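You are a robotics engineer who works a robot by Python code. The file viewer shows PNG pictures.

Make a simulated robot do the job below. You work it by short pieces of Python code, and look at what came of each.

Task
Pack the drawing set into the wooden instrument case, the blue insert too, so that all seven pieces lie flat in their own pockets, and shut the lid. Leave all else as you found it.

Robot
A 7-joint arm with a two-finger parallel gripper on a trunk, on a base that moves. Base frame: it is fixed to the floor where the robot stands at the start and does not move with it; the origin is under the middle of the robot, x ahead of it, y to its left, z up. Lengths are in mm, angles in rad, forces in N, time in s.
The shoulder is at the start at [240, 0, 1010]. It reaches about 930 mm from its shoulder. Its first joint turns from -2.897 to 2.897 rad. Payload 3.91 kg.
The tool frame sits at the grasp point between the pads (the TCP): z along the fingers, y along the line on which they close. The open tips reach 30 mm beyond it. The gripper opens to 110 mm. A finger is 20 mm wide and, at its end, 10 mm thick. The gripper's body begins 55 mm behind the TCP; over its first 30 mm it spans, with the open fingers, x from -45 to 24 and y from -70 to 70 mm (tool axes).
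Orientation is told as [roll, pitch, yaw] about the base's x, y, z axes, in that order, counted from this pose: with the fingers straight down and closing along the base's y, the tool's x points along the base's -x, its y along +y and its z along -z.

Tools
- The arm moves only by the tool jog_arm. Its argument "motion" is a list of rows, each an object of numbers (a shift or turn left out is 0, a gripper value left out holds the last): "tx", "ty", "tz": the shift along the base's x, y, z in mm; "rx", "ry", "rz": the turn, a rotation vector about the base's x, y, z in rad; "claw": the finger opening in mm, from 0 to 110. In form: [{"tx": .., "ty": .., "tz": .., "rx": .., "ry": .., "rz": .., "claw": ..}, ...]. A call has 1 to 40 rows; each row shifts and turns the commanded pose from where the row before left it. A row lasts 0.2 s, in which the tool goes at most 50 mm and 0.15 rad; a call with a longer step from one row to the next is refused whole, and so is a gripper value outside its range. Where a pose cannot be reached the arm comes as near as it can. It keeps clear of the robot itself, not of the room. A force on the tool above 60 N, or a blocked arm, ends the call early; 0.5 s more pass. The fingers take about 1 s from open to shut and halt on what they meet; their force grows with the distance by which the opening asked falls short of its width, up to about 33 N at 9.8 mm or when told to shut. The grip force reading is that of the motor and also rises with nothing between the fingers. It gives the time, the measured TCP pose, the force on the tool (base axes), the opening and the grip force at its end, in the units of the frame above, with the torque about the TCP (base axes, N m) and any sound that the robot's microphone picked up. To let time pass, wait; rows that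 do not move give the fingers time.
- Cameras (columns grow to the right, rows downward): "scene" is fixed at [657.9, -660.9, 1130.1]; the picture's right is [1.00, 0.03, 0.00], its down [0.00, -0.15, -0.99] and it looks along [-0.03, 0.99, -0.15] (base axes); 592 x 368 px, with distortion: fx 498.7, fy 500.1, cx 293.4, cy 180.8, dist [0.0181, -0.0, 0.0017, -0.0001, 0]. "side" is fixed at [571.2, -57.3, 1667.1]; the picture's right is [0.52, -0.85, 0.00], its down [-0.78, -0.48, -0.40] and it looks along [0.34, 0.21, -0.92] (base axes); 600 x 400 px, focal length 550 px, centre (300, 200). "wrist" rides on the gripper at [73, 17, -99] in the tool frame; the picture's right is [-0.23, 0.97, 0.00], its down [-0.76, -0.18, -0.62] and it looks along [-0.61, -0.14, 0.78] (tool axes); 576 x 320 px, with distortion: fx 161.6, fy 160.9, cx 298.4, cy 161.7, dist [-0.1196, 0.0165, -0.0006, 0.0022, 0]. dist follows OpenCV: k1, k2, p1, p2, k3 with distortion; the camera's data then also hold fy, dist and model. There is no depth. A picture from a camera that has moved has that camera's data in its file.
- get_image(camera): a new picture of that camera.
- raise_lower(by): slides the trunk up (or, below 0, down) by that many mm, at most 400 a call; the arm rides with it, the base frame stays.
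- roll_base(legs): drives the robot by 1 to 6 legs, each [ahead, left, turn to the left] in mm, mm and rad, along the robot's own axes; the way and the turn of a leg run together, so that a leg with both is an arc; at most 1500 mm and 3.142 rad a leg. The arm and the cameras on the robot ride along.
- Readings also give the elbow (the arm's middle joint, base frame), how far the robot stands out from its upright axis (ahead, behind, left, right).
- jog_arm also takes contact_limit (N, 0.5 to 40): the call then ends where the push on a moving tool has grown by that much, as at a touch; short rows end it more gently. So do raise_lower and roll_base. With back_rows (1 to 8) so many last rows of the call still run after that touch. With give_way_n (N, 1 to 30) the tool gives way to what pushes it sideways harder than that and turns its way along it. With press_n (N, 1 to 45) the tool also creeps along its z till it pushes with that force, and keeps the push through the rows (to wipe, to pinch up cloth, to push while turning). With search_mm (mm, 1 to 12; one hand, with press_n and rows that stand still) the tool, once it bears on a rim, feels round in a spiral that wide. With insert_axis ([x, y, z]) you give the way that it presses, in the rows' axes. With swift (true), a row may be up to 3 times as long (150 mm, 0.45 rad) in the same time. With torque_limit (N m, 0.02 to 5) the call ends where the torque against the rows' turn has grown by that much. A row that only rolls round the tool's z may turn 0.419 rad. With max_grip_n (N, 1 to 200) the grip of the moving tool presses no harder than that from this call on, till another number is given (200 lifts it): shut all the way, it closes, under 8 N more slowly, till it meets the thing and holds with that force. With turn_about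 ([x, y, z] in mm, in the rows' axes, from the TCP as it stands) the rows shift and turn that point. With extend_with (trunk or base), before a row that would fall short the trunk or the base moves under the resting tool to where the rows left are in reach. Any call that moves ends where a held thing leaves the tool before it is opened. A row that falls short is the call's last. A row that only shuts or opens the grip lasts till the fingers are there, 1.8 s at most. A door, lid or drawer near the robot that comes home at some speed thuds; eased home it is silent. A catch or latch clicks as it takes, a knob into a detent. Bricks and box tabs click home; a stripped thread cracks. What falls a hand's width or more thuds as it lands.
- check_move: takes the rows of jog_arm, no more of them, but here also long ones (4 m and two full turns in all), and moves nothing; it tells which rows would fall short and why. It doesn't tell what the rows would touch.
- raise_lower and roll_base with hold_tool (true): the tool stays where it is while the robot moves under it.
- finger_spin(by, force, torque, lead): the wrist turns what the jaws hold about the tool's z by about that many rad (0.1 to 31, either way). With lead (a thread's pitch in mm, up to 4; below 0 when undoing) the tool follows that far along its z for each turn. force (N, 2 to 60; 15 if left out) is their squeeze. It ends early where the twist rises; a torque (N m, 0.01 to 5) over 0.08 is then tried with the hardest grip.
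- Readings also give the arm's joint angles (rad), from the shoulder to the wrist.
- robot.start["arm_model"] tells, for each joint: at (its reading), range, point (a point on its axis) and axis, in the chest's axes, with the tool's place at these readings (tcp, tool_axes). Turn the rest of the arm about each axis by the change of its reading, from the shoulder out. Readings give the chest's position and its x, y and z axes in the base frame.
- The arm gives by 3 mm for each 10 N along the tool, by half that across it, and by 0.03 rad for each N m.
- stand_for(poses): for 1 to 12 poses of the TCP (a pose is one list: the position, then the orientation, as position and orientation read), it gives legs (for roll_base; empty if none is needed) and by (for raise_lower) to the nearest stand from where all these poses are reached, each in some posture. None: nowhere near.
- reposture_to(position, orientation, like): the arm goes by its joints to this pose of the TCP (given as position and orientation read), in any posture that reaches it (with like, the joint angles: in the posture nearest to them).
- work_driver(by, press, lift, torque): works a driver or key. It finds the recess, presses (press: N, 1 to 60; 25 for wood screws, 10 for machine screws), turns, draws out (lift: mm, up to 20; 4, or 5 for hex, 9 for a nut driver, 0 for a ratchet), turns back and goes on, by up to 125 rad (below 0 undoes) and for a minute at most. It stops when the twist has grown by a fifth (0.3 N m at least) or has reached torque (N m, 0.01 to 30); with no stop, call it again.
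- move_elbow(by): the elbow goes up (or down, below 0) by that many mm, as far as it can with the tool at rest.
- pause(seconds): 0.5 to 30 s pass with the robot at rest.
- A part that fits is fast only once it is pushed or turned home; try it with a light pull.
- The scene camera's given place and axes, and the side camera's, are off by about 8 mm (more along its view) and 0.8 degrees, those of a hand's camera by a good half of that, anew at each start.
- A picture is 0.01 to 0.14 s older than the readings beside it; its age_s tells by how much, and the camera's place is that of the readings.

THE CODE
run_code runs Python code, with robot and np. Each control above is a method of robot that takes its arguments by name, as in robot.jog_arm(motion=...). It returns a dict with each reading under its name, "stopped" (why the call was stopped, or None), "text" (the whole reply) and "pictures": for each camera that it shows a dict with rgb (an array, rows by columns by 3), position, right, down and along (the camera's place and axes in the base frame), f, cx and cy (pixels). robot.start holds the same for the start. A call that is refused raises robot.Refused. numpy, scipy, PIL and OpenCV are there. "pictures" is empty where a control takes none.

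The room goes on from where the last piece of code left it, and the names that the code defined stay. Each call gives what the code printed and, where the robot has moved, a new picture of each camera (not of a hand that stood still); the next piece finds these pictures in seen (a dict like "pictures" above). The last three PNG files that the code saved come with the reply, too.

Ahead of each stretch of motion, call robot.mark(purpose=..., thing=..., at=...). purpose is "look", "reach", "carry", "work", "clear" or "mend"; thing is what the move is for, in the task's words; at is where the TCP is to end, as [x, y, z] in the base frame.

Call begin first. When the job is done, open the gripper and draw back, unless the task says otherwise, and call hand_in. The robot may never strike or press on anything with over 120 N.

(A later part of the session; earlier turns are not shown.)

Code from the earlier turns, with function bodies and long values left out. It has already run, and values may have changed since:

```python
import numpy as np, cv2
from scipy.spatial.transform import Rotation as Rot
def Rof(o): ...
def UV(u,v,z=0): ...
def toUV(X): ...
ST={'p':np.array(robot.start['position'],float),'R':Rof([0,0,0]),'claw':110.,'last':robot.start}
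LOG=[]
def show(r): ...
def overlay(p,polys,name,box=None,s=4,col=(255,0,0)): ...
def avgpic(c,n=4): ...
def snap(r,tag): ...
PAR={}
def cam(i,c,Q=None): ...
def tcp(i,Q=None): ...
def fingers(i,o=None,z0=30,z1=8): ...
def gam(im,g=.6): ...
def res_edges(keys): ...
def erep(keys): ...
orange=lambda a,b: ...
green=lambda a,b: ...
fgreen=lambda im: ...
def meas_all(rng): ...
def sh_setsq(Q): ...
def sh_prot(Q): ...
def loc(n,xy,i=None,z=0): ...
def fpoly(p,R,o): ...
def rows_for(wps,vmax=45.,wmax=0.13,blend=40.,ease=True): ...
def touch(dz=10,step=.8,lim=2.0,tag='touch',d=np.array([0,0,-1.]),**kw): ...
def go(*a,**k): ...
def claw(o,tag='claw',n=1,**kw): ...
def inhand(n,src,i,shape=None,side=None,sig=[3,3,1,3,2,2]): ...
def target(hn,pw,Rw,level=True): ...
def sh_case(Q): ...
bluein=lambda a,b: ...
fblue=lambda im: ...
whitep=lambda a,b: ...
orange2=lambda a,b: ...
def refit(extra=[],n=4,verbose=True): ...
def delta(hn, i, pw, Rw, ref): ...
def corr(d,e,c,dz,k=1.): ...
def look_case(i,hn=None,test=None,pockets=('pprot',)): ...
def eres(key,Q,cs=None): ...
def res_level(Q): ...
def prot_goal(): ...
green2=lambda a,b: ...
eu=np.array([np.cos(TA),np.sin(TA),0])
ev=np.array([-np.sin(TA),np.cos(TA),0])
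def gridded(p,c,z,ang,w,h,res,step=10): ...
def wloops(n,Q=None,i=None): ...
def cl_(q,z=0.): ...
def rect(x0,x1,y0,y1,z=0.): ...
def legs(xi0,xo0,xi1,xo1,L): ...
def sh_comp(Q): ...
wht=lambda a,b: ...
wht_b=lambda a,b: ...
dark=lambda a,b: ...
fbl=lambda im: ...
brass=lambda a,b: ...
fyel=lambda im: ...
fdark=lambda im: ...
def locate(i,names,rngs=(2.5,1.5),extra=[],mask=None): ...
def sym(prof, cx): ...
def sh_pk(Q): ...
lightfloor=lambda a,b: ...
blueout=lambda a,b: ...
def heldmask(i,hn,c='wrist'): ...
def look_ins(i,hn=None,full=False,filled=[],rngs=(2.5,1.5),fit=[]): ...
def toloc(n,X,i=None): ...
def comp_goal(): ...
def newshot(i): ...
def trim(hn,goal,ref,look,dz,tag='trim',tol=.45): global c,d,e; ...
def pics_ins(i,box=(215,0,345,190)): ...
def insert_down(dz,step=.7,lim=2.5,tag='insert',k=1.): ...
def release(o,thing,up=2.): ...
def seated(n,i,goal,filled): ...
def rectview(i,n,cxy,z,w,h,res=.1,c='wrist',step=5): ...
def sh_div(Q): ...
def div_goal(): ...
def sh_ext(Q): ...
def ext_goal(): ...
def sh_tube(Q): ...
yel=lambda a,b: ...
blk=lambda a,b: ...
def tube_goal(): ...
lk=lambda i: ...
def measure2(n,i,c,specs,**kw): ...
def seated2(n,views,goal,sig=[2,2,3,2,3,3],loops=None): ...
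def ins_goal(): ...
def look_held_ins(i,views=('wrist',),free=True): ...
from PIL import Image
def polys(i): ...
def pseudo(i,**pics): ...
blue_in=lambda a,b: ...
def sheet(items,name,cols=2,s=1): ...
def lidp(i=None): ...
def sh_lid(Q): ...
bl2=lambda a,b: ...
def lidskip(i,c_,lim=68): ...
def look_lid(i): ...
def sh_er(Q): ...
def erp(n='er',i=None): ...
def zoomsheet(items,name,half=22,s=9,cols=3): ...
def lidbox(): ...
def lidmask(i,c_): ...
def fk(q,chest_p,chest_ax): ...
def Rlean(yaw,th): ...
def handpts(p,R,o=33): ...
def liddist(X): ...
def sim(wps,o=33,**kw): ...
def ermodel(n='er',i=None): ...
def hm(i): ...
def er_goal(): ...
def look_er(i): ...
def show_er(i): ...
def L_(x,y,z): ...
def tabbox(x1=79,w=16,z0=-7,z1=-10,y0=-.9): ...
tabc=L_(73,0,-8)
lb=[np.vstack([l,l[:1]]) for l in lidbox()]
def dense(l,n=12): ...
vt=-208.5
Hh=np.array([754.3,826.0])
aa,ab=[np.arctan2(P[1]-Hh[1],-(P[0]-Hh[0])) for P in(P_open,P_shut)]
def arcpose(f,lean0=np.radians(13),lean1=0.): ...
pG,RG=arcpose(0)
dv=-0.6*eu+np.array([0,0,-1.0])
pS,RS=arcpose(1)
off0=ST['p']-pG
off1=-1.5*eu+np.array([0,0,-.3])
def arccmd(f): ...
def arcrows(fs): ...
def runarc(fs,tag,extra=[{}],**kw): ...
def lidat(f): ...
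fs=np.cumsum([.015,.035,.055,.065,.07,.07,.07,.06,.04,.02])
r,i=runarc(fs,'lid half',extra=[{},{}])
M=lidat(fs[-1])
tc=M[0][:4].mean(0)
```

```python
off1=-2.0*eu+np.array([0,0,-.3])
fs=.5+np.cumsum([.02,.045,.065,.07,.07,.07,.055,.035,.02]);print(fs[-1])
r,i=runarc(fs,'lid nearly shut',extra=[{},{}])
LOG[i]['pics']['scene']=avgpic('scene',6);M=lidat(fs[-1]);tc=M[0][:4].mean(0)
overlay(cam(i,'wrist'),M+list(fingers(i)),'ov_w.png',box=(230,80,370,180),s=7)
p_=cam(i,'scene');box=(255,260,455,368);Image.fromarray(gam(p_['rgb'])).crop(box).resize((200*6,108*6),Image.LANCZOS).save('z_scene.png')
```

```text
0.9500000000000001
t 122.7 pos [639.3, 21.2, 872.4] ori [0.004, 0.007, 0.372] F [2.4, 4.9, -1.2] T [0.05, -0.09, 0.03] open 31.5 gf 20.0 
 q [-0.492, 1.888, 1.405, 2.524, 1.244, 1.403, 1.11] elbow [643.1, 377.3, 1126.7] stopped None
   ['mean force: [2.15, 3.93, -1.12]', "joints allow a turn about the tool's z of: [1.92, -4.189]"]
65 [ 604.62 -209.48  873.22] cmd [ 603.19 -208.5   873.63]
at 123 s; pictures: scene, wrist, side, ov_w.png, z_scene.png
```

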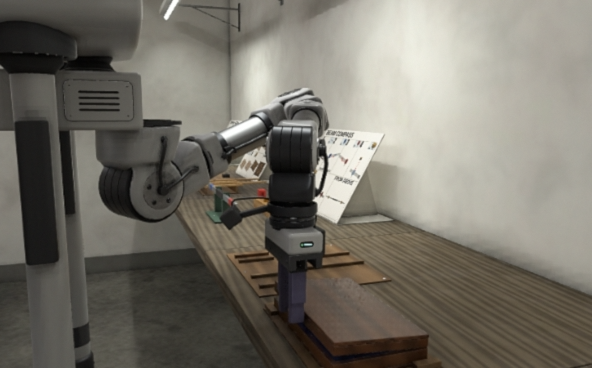

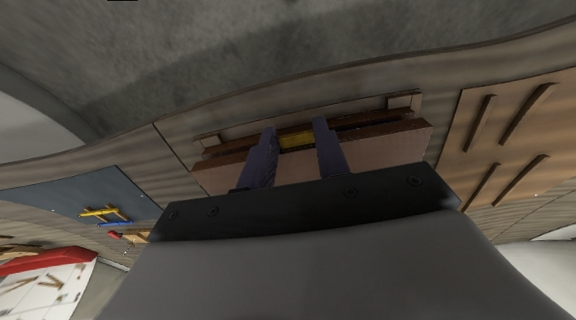

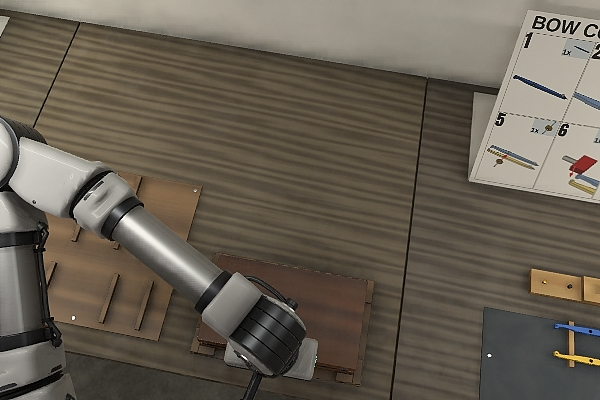

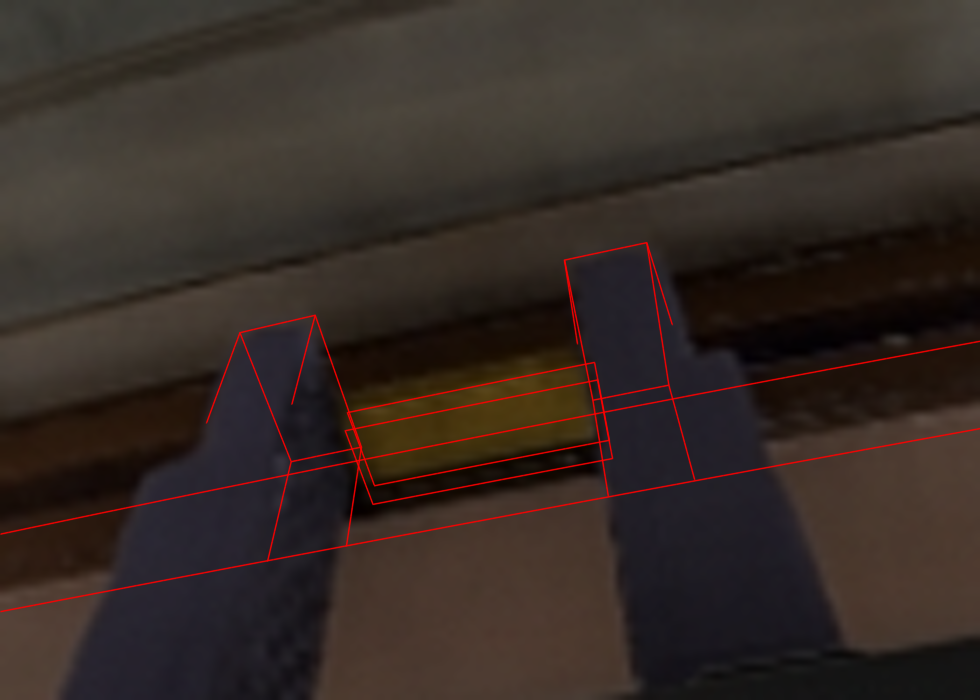

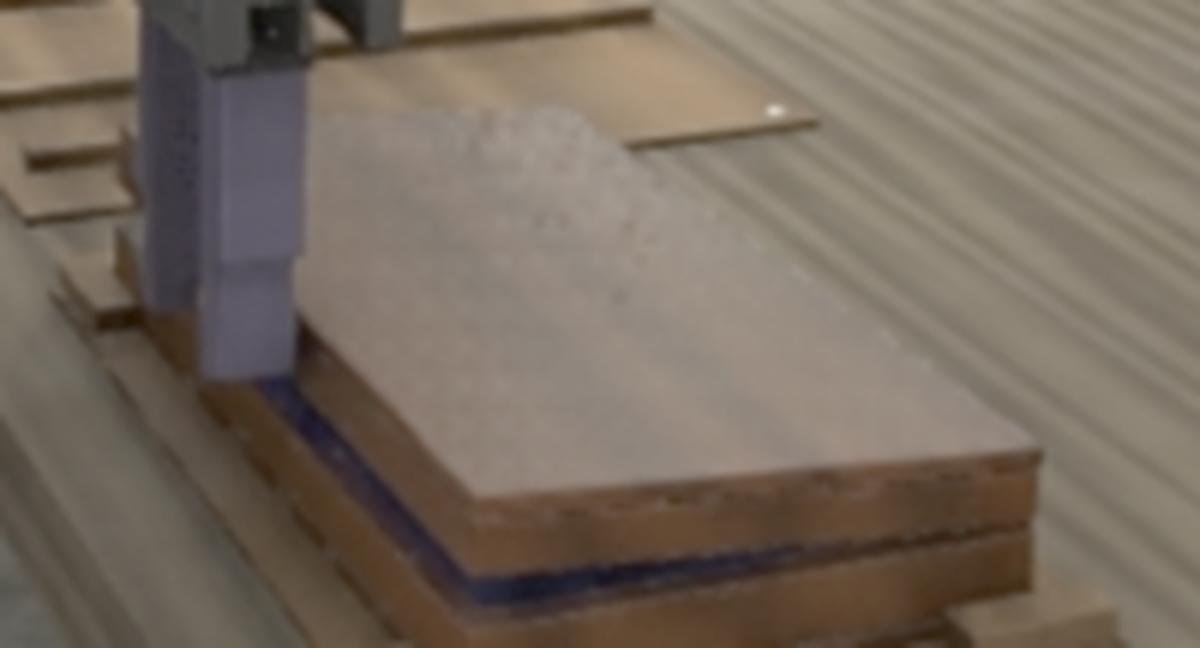

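```python
off1=-1.3*eu+.5*ev+np.array([0,0,-.3])
fs=.95+np.cumsum([.008]*3+[.005]*10);print(fs[-1])
r,i=runarc(fs,'lid home',extra=[],contact_limit=5);print(r['text'][-400:])
p_=avgpic('scene',6);box=(255,260,455,368);Image.fromarray(gam(p_['rgb'])).crop(box).resize((200*6,108*6),Image.LANCZOS).save('z_scene.png')
Image.fromarray(gam(avgpic('wrist',4)['rgb'])).crop((180,70,450,200)).resize((270*5,130*5),Image.LANCZOS).save('z_w.png')
```

```text
1.024
t 125.1 pos [639.5, 21.1, 860.1] ori [-0.001, 0.001, 0.37] F [0.3, -0.8, -0.9] T [0.08, 0.05, 0.0] open 31.5 gf 19.7 
 q [-0.485, 1.883, 1.442, 2.536, 1.286, 1.386, 1.094] elbow [642.6, 379.4, 1118.9] stopped stopped in row 9: the force on the tool changed by as much as was asked; the commanded pose now lies on the row's line, as far along as the tool got
   ["joints allow a turn about the tool's z of: [1.92, -4.189]", "stopped in row 9: the force on the tool changed by as much as was asked; the commanded pose now lies on the row's line, as far along as the tool got"]
66 [ 604.61 -209.43  860.63] cmd [ 601.87 -208.    853.89]
4.189]
trunk travel left (down, up): [-522.0, 160.0]
robot x, y, heading: [167.8, 57.2, 0.366]
stands out: [633.0, 340.0, 340.0, 340.0]
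chest position: [300.6, 108.1, 1008.0]
chest axes: [[0.9329, 0.3601, 0.0], [-0.3601, 0.9329, 0.0], [0.0, 0.0, 1.0]]
stopped in row 9: the force on the tool changed by as much as was asked; the commanded pose now lies on the row's line, as far along as the tool got
at 125 s; pictures: scene, wrist, side, z_scene.png, z_w.png
```

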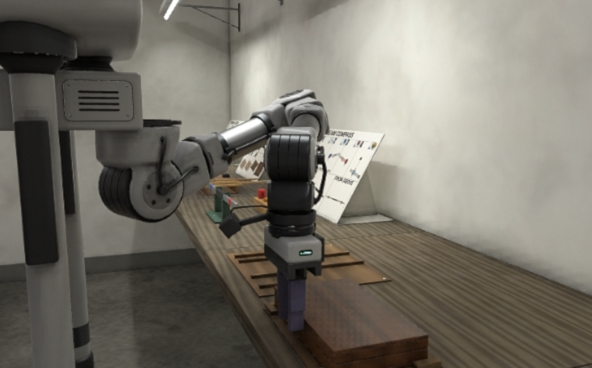

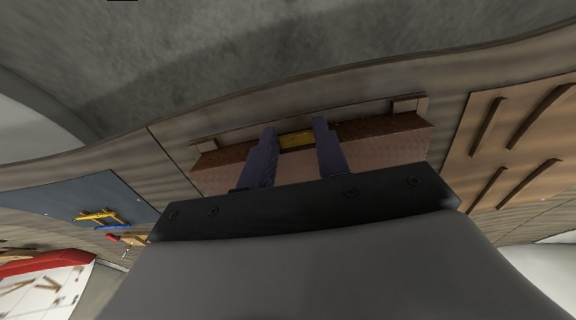

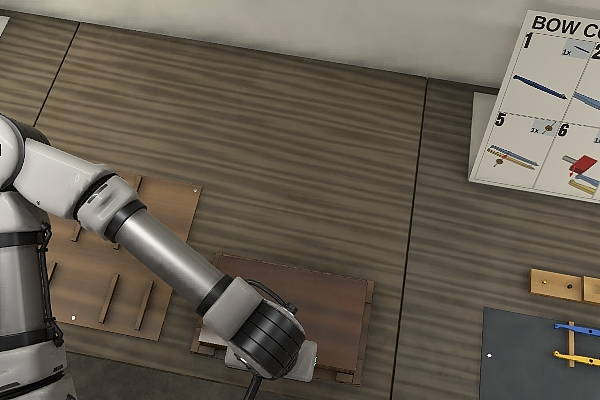

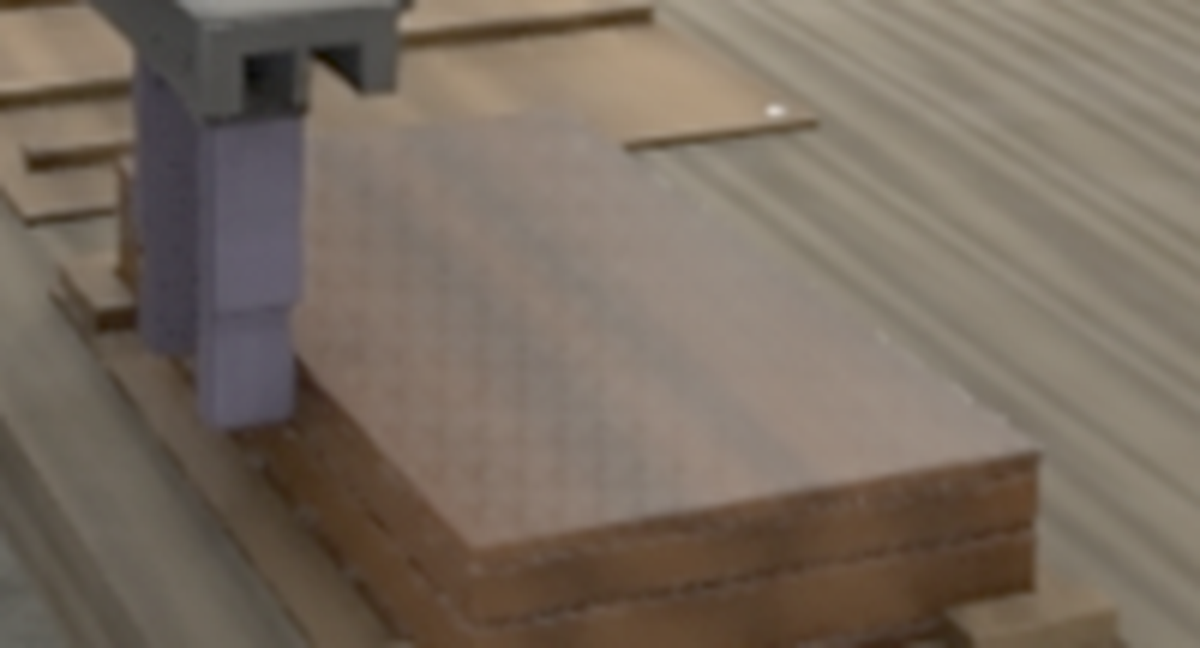

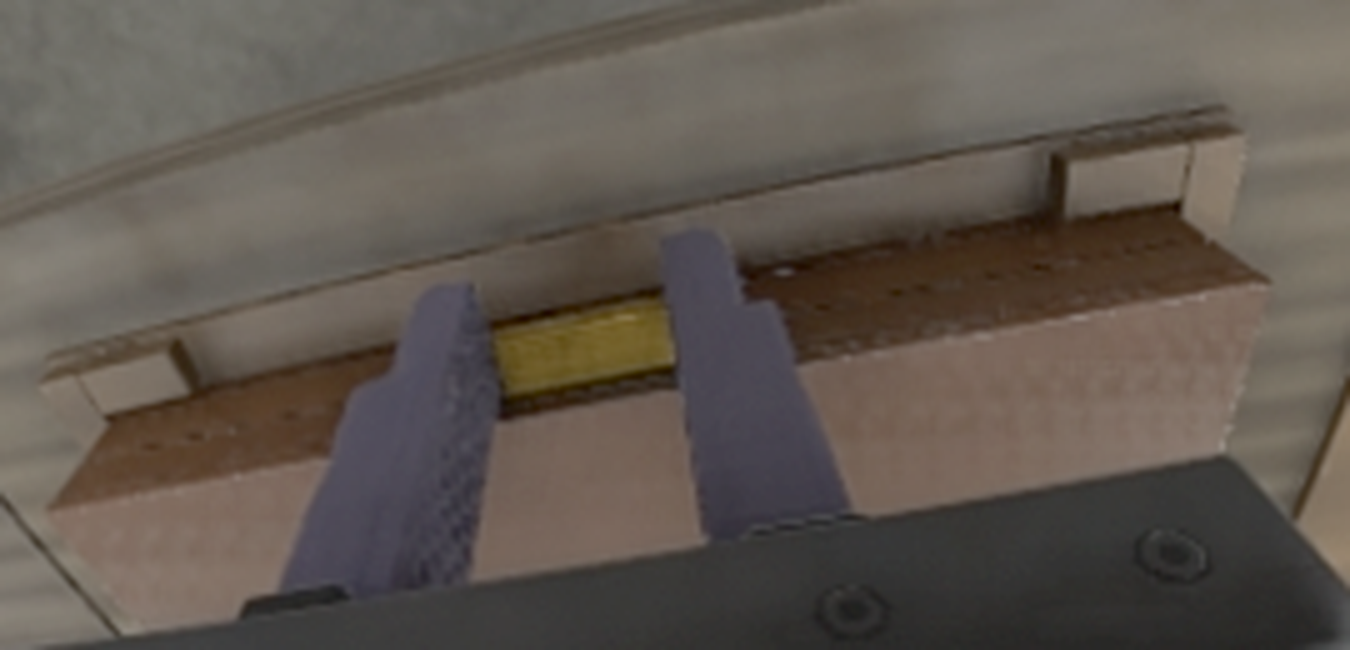

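```python
pEnd=ST['p']+np.array([0,0,150.])-6*eu
robot.mark(purpose='clear',thing='lid',at=pEnd.round(1).tolist())
dz=[4,10,22,32,36,30,16]
rows=[{'claw':56.},{}]+[dict(tz=float(z),tx=float(-6*eu[0]*w),ty=float(-6*eu[1]*w)) for z,w in zip(dz,[.4,.4,.2,0,0,0,0])]+[{}]
t=robot.check_move(motion=rows)['text'];print(t)
if 'every row is in reach' in t:
    r=robot.jog_arm(motion=rows);show(r);ST['p']=pEnd;ST['claw']=56.;i=snap(r,'clear');newshot(i)
    p_=avgpic('scene',6);box=(255,260,455,368);Image.fromarray(gam(p_['rgb'])).crop(box).resize((200*6,108*6),Image.LANCZOS).save('z_scene.png')
    S=Image.new('RGB',(1200,768))
    for k,c_ in enumerate(('side','scene')):
        S.paste(Image.fromarray(LOG[0]['pics'][c_]['rgb']),(0,400*k));S.paste(Image.fromarray(LOG[i]['pics'][c_]['rgb']),(600,400*k))
    S.save('before_after.png')
```

```text
every row is in reach
t 127.7 pos [633.2, 20.7, 1011.1] ori [-0.003, 0.001, 0.37] F [-0.3, -0.7, 0.0] T [0.02, 0.01, -0.01] open 55.7 gf 0.0 
 q [-0.499, 1.939, 0.995, 2.354, 0.906, 1.676, 1.138] elbow [627.6, 376.9, 1156.1] stopped None
   ["joints allow a turn about the tool's z of: [2.094, -4.189]"]
at 128 s; pictures: scene, wrist, side, z_scene.png, before_after.png
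```

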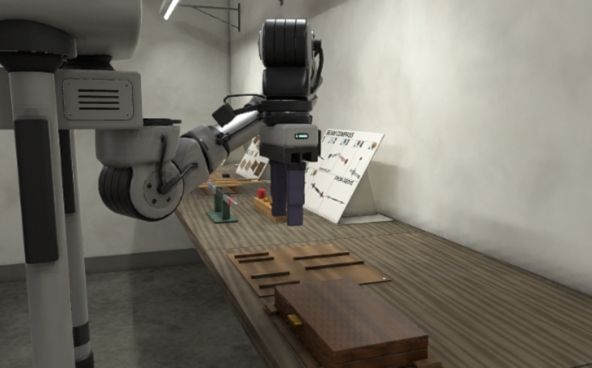

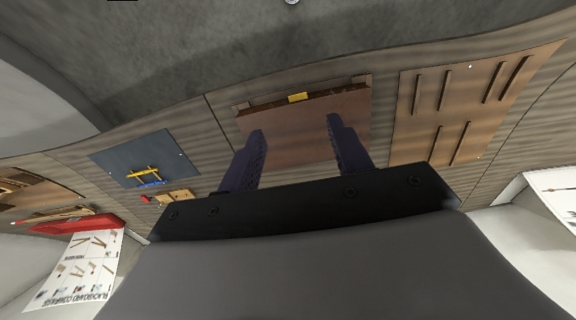

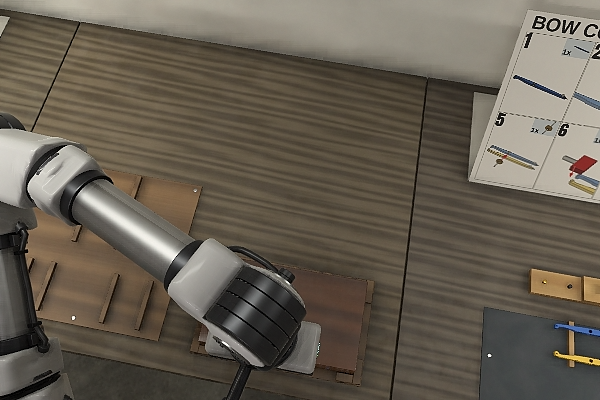

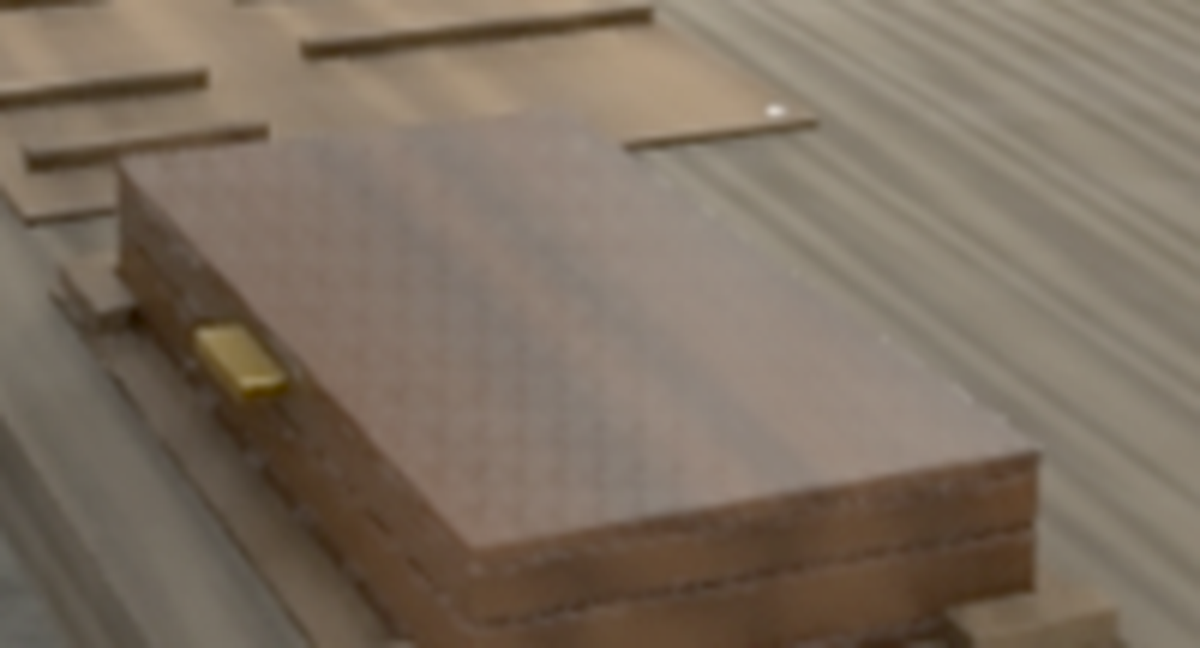

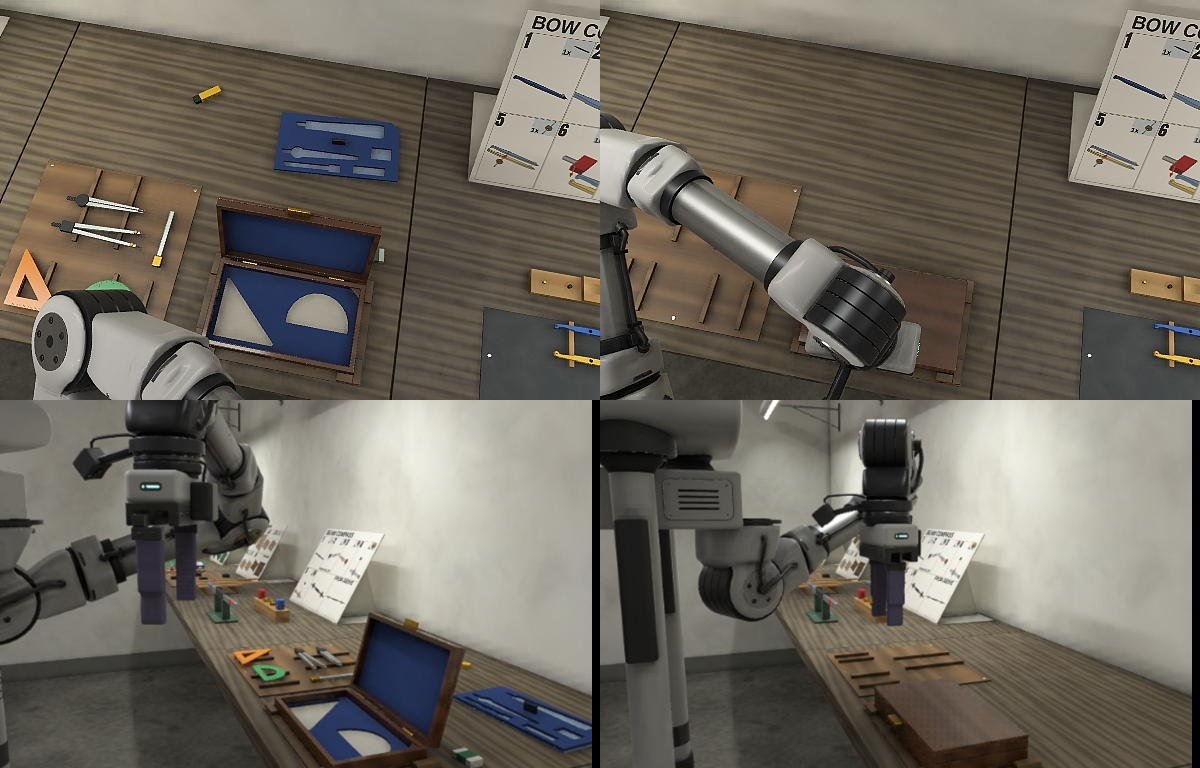

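Request:
hand_in()

```text
Handed in.
```

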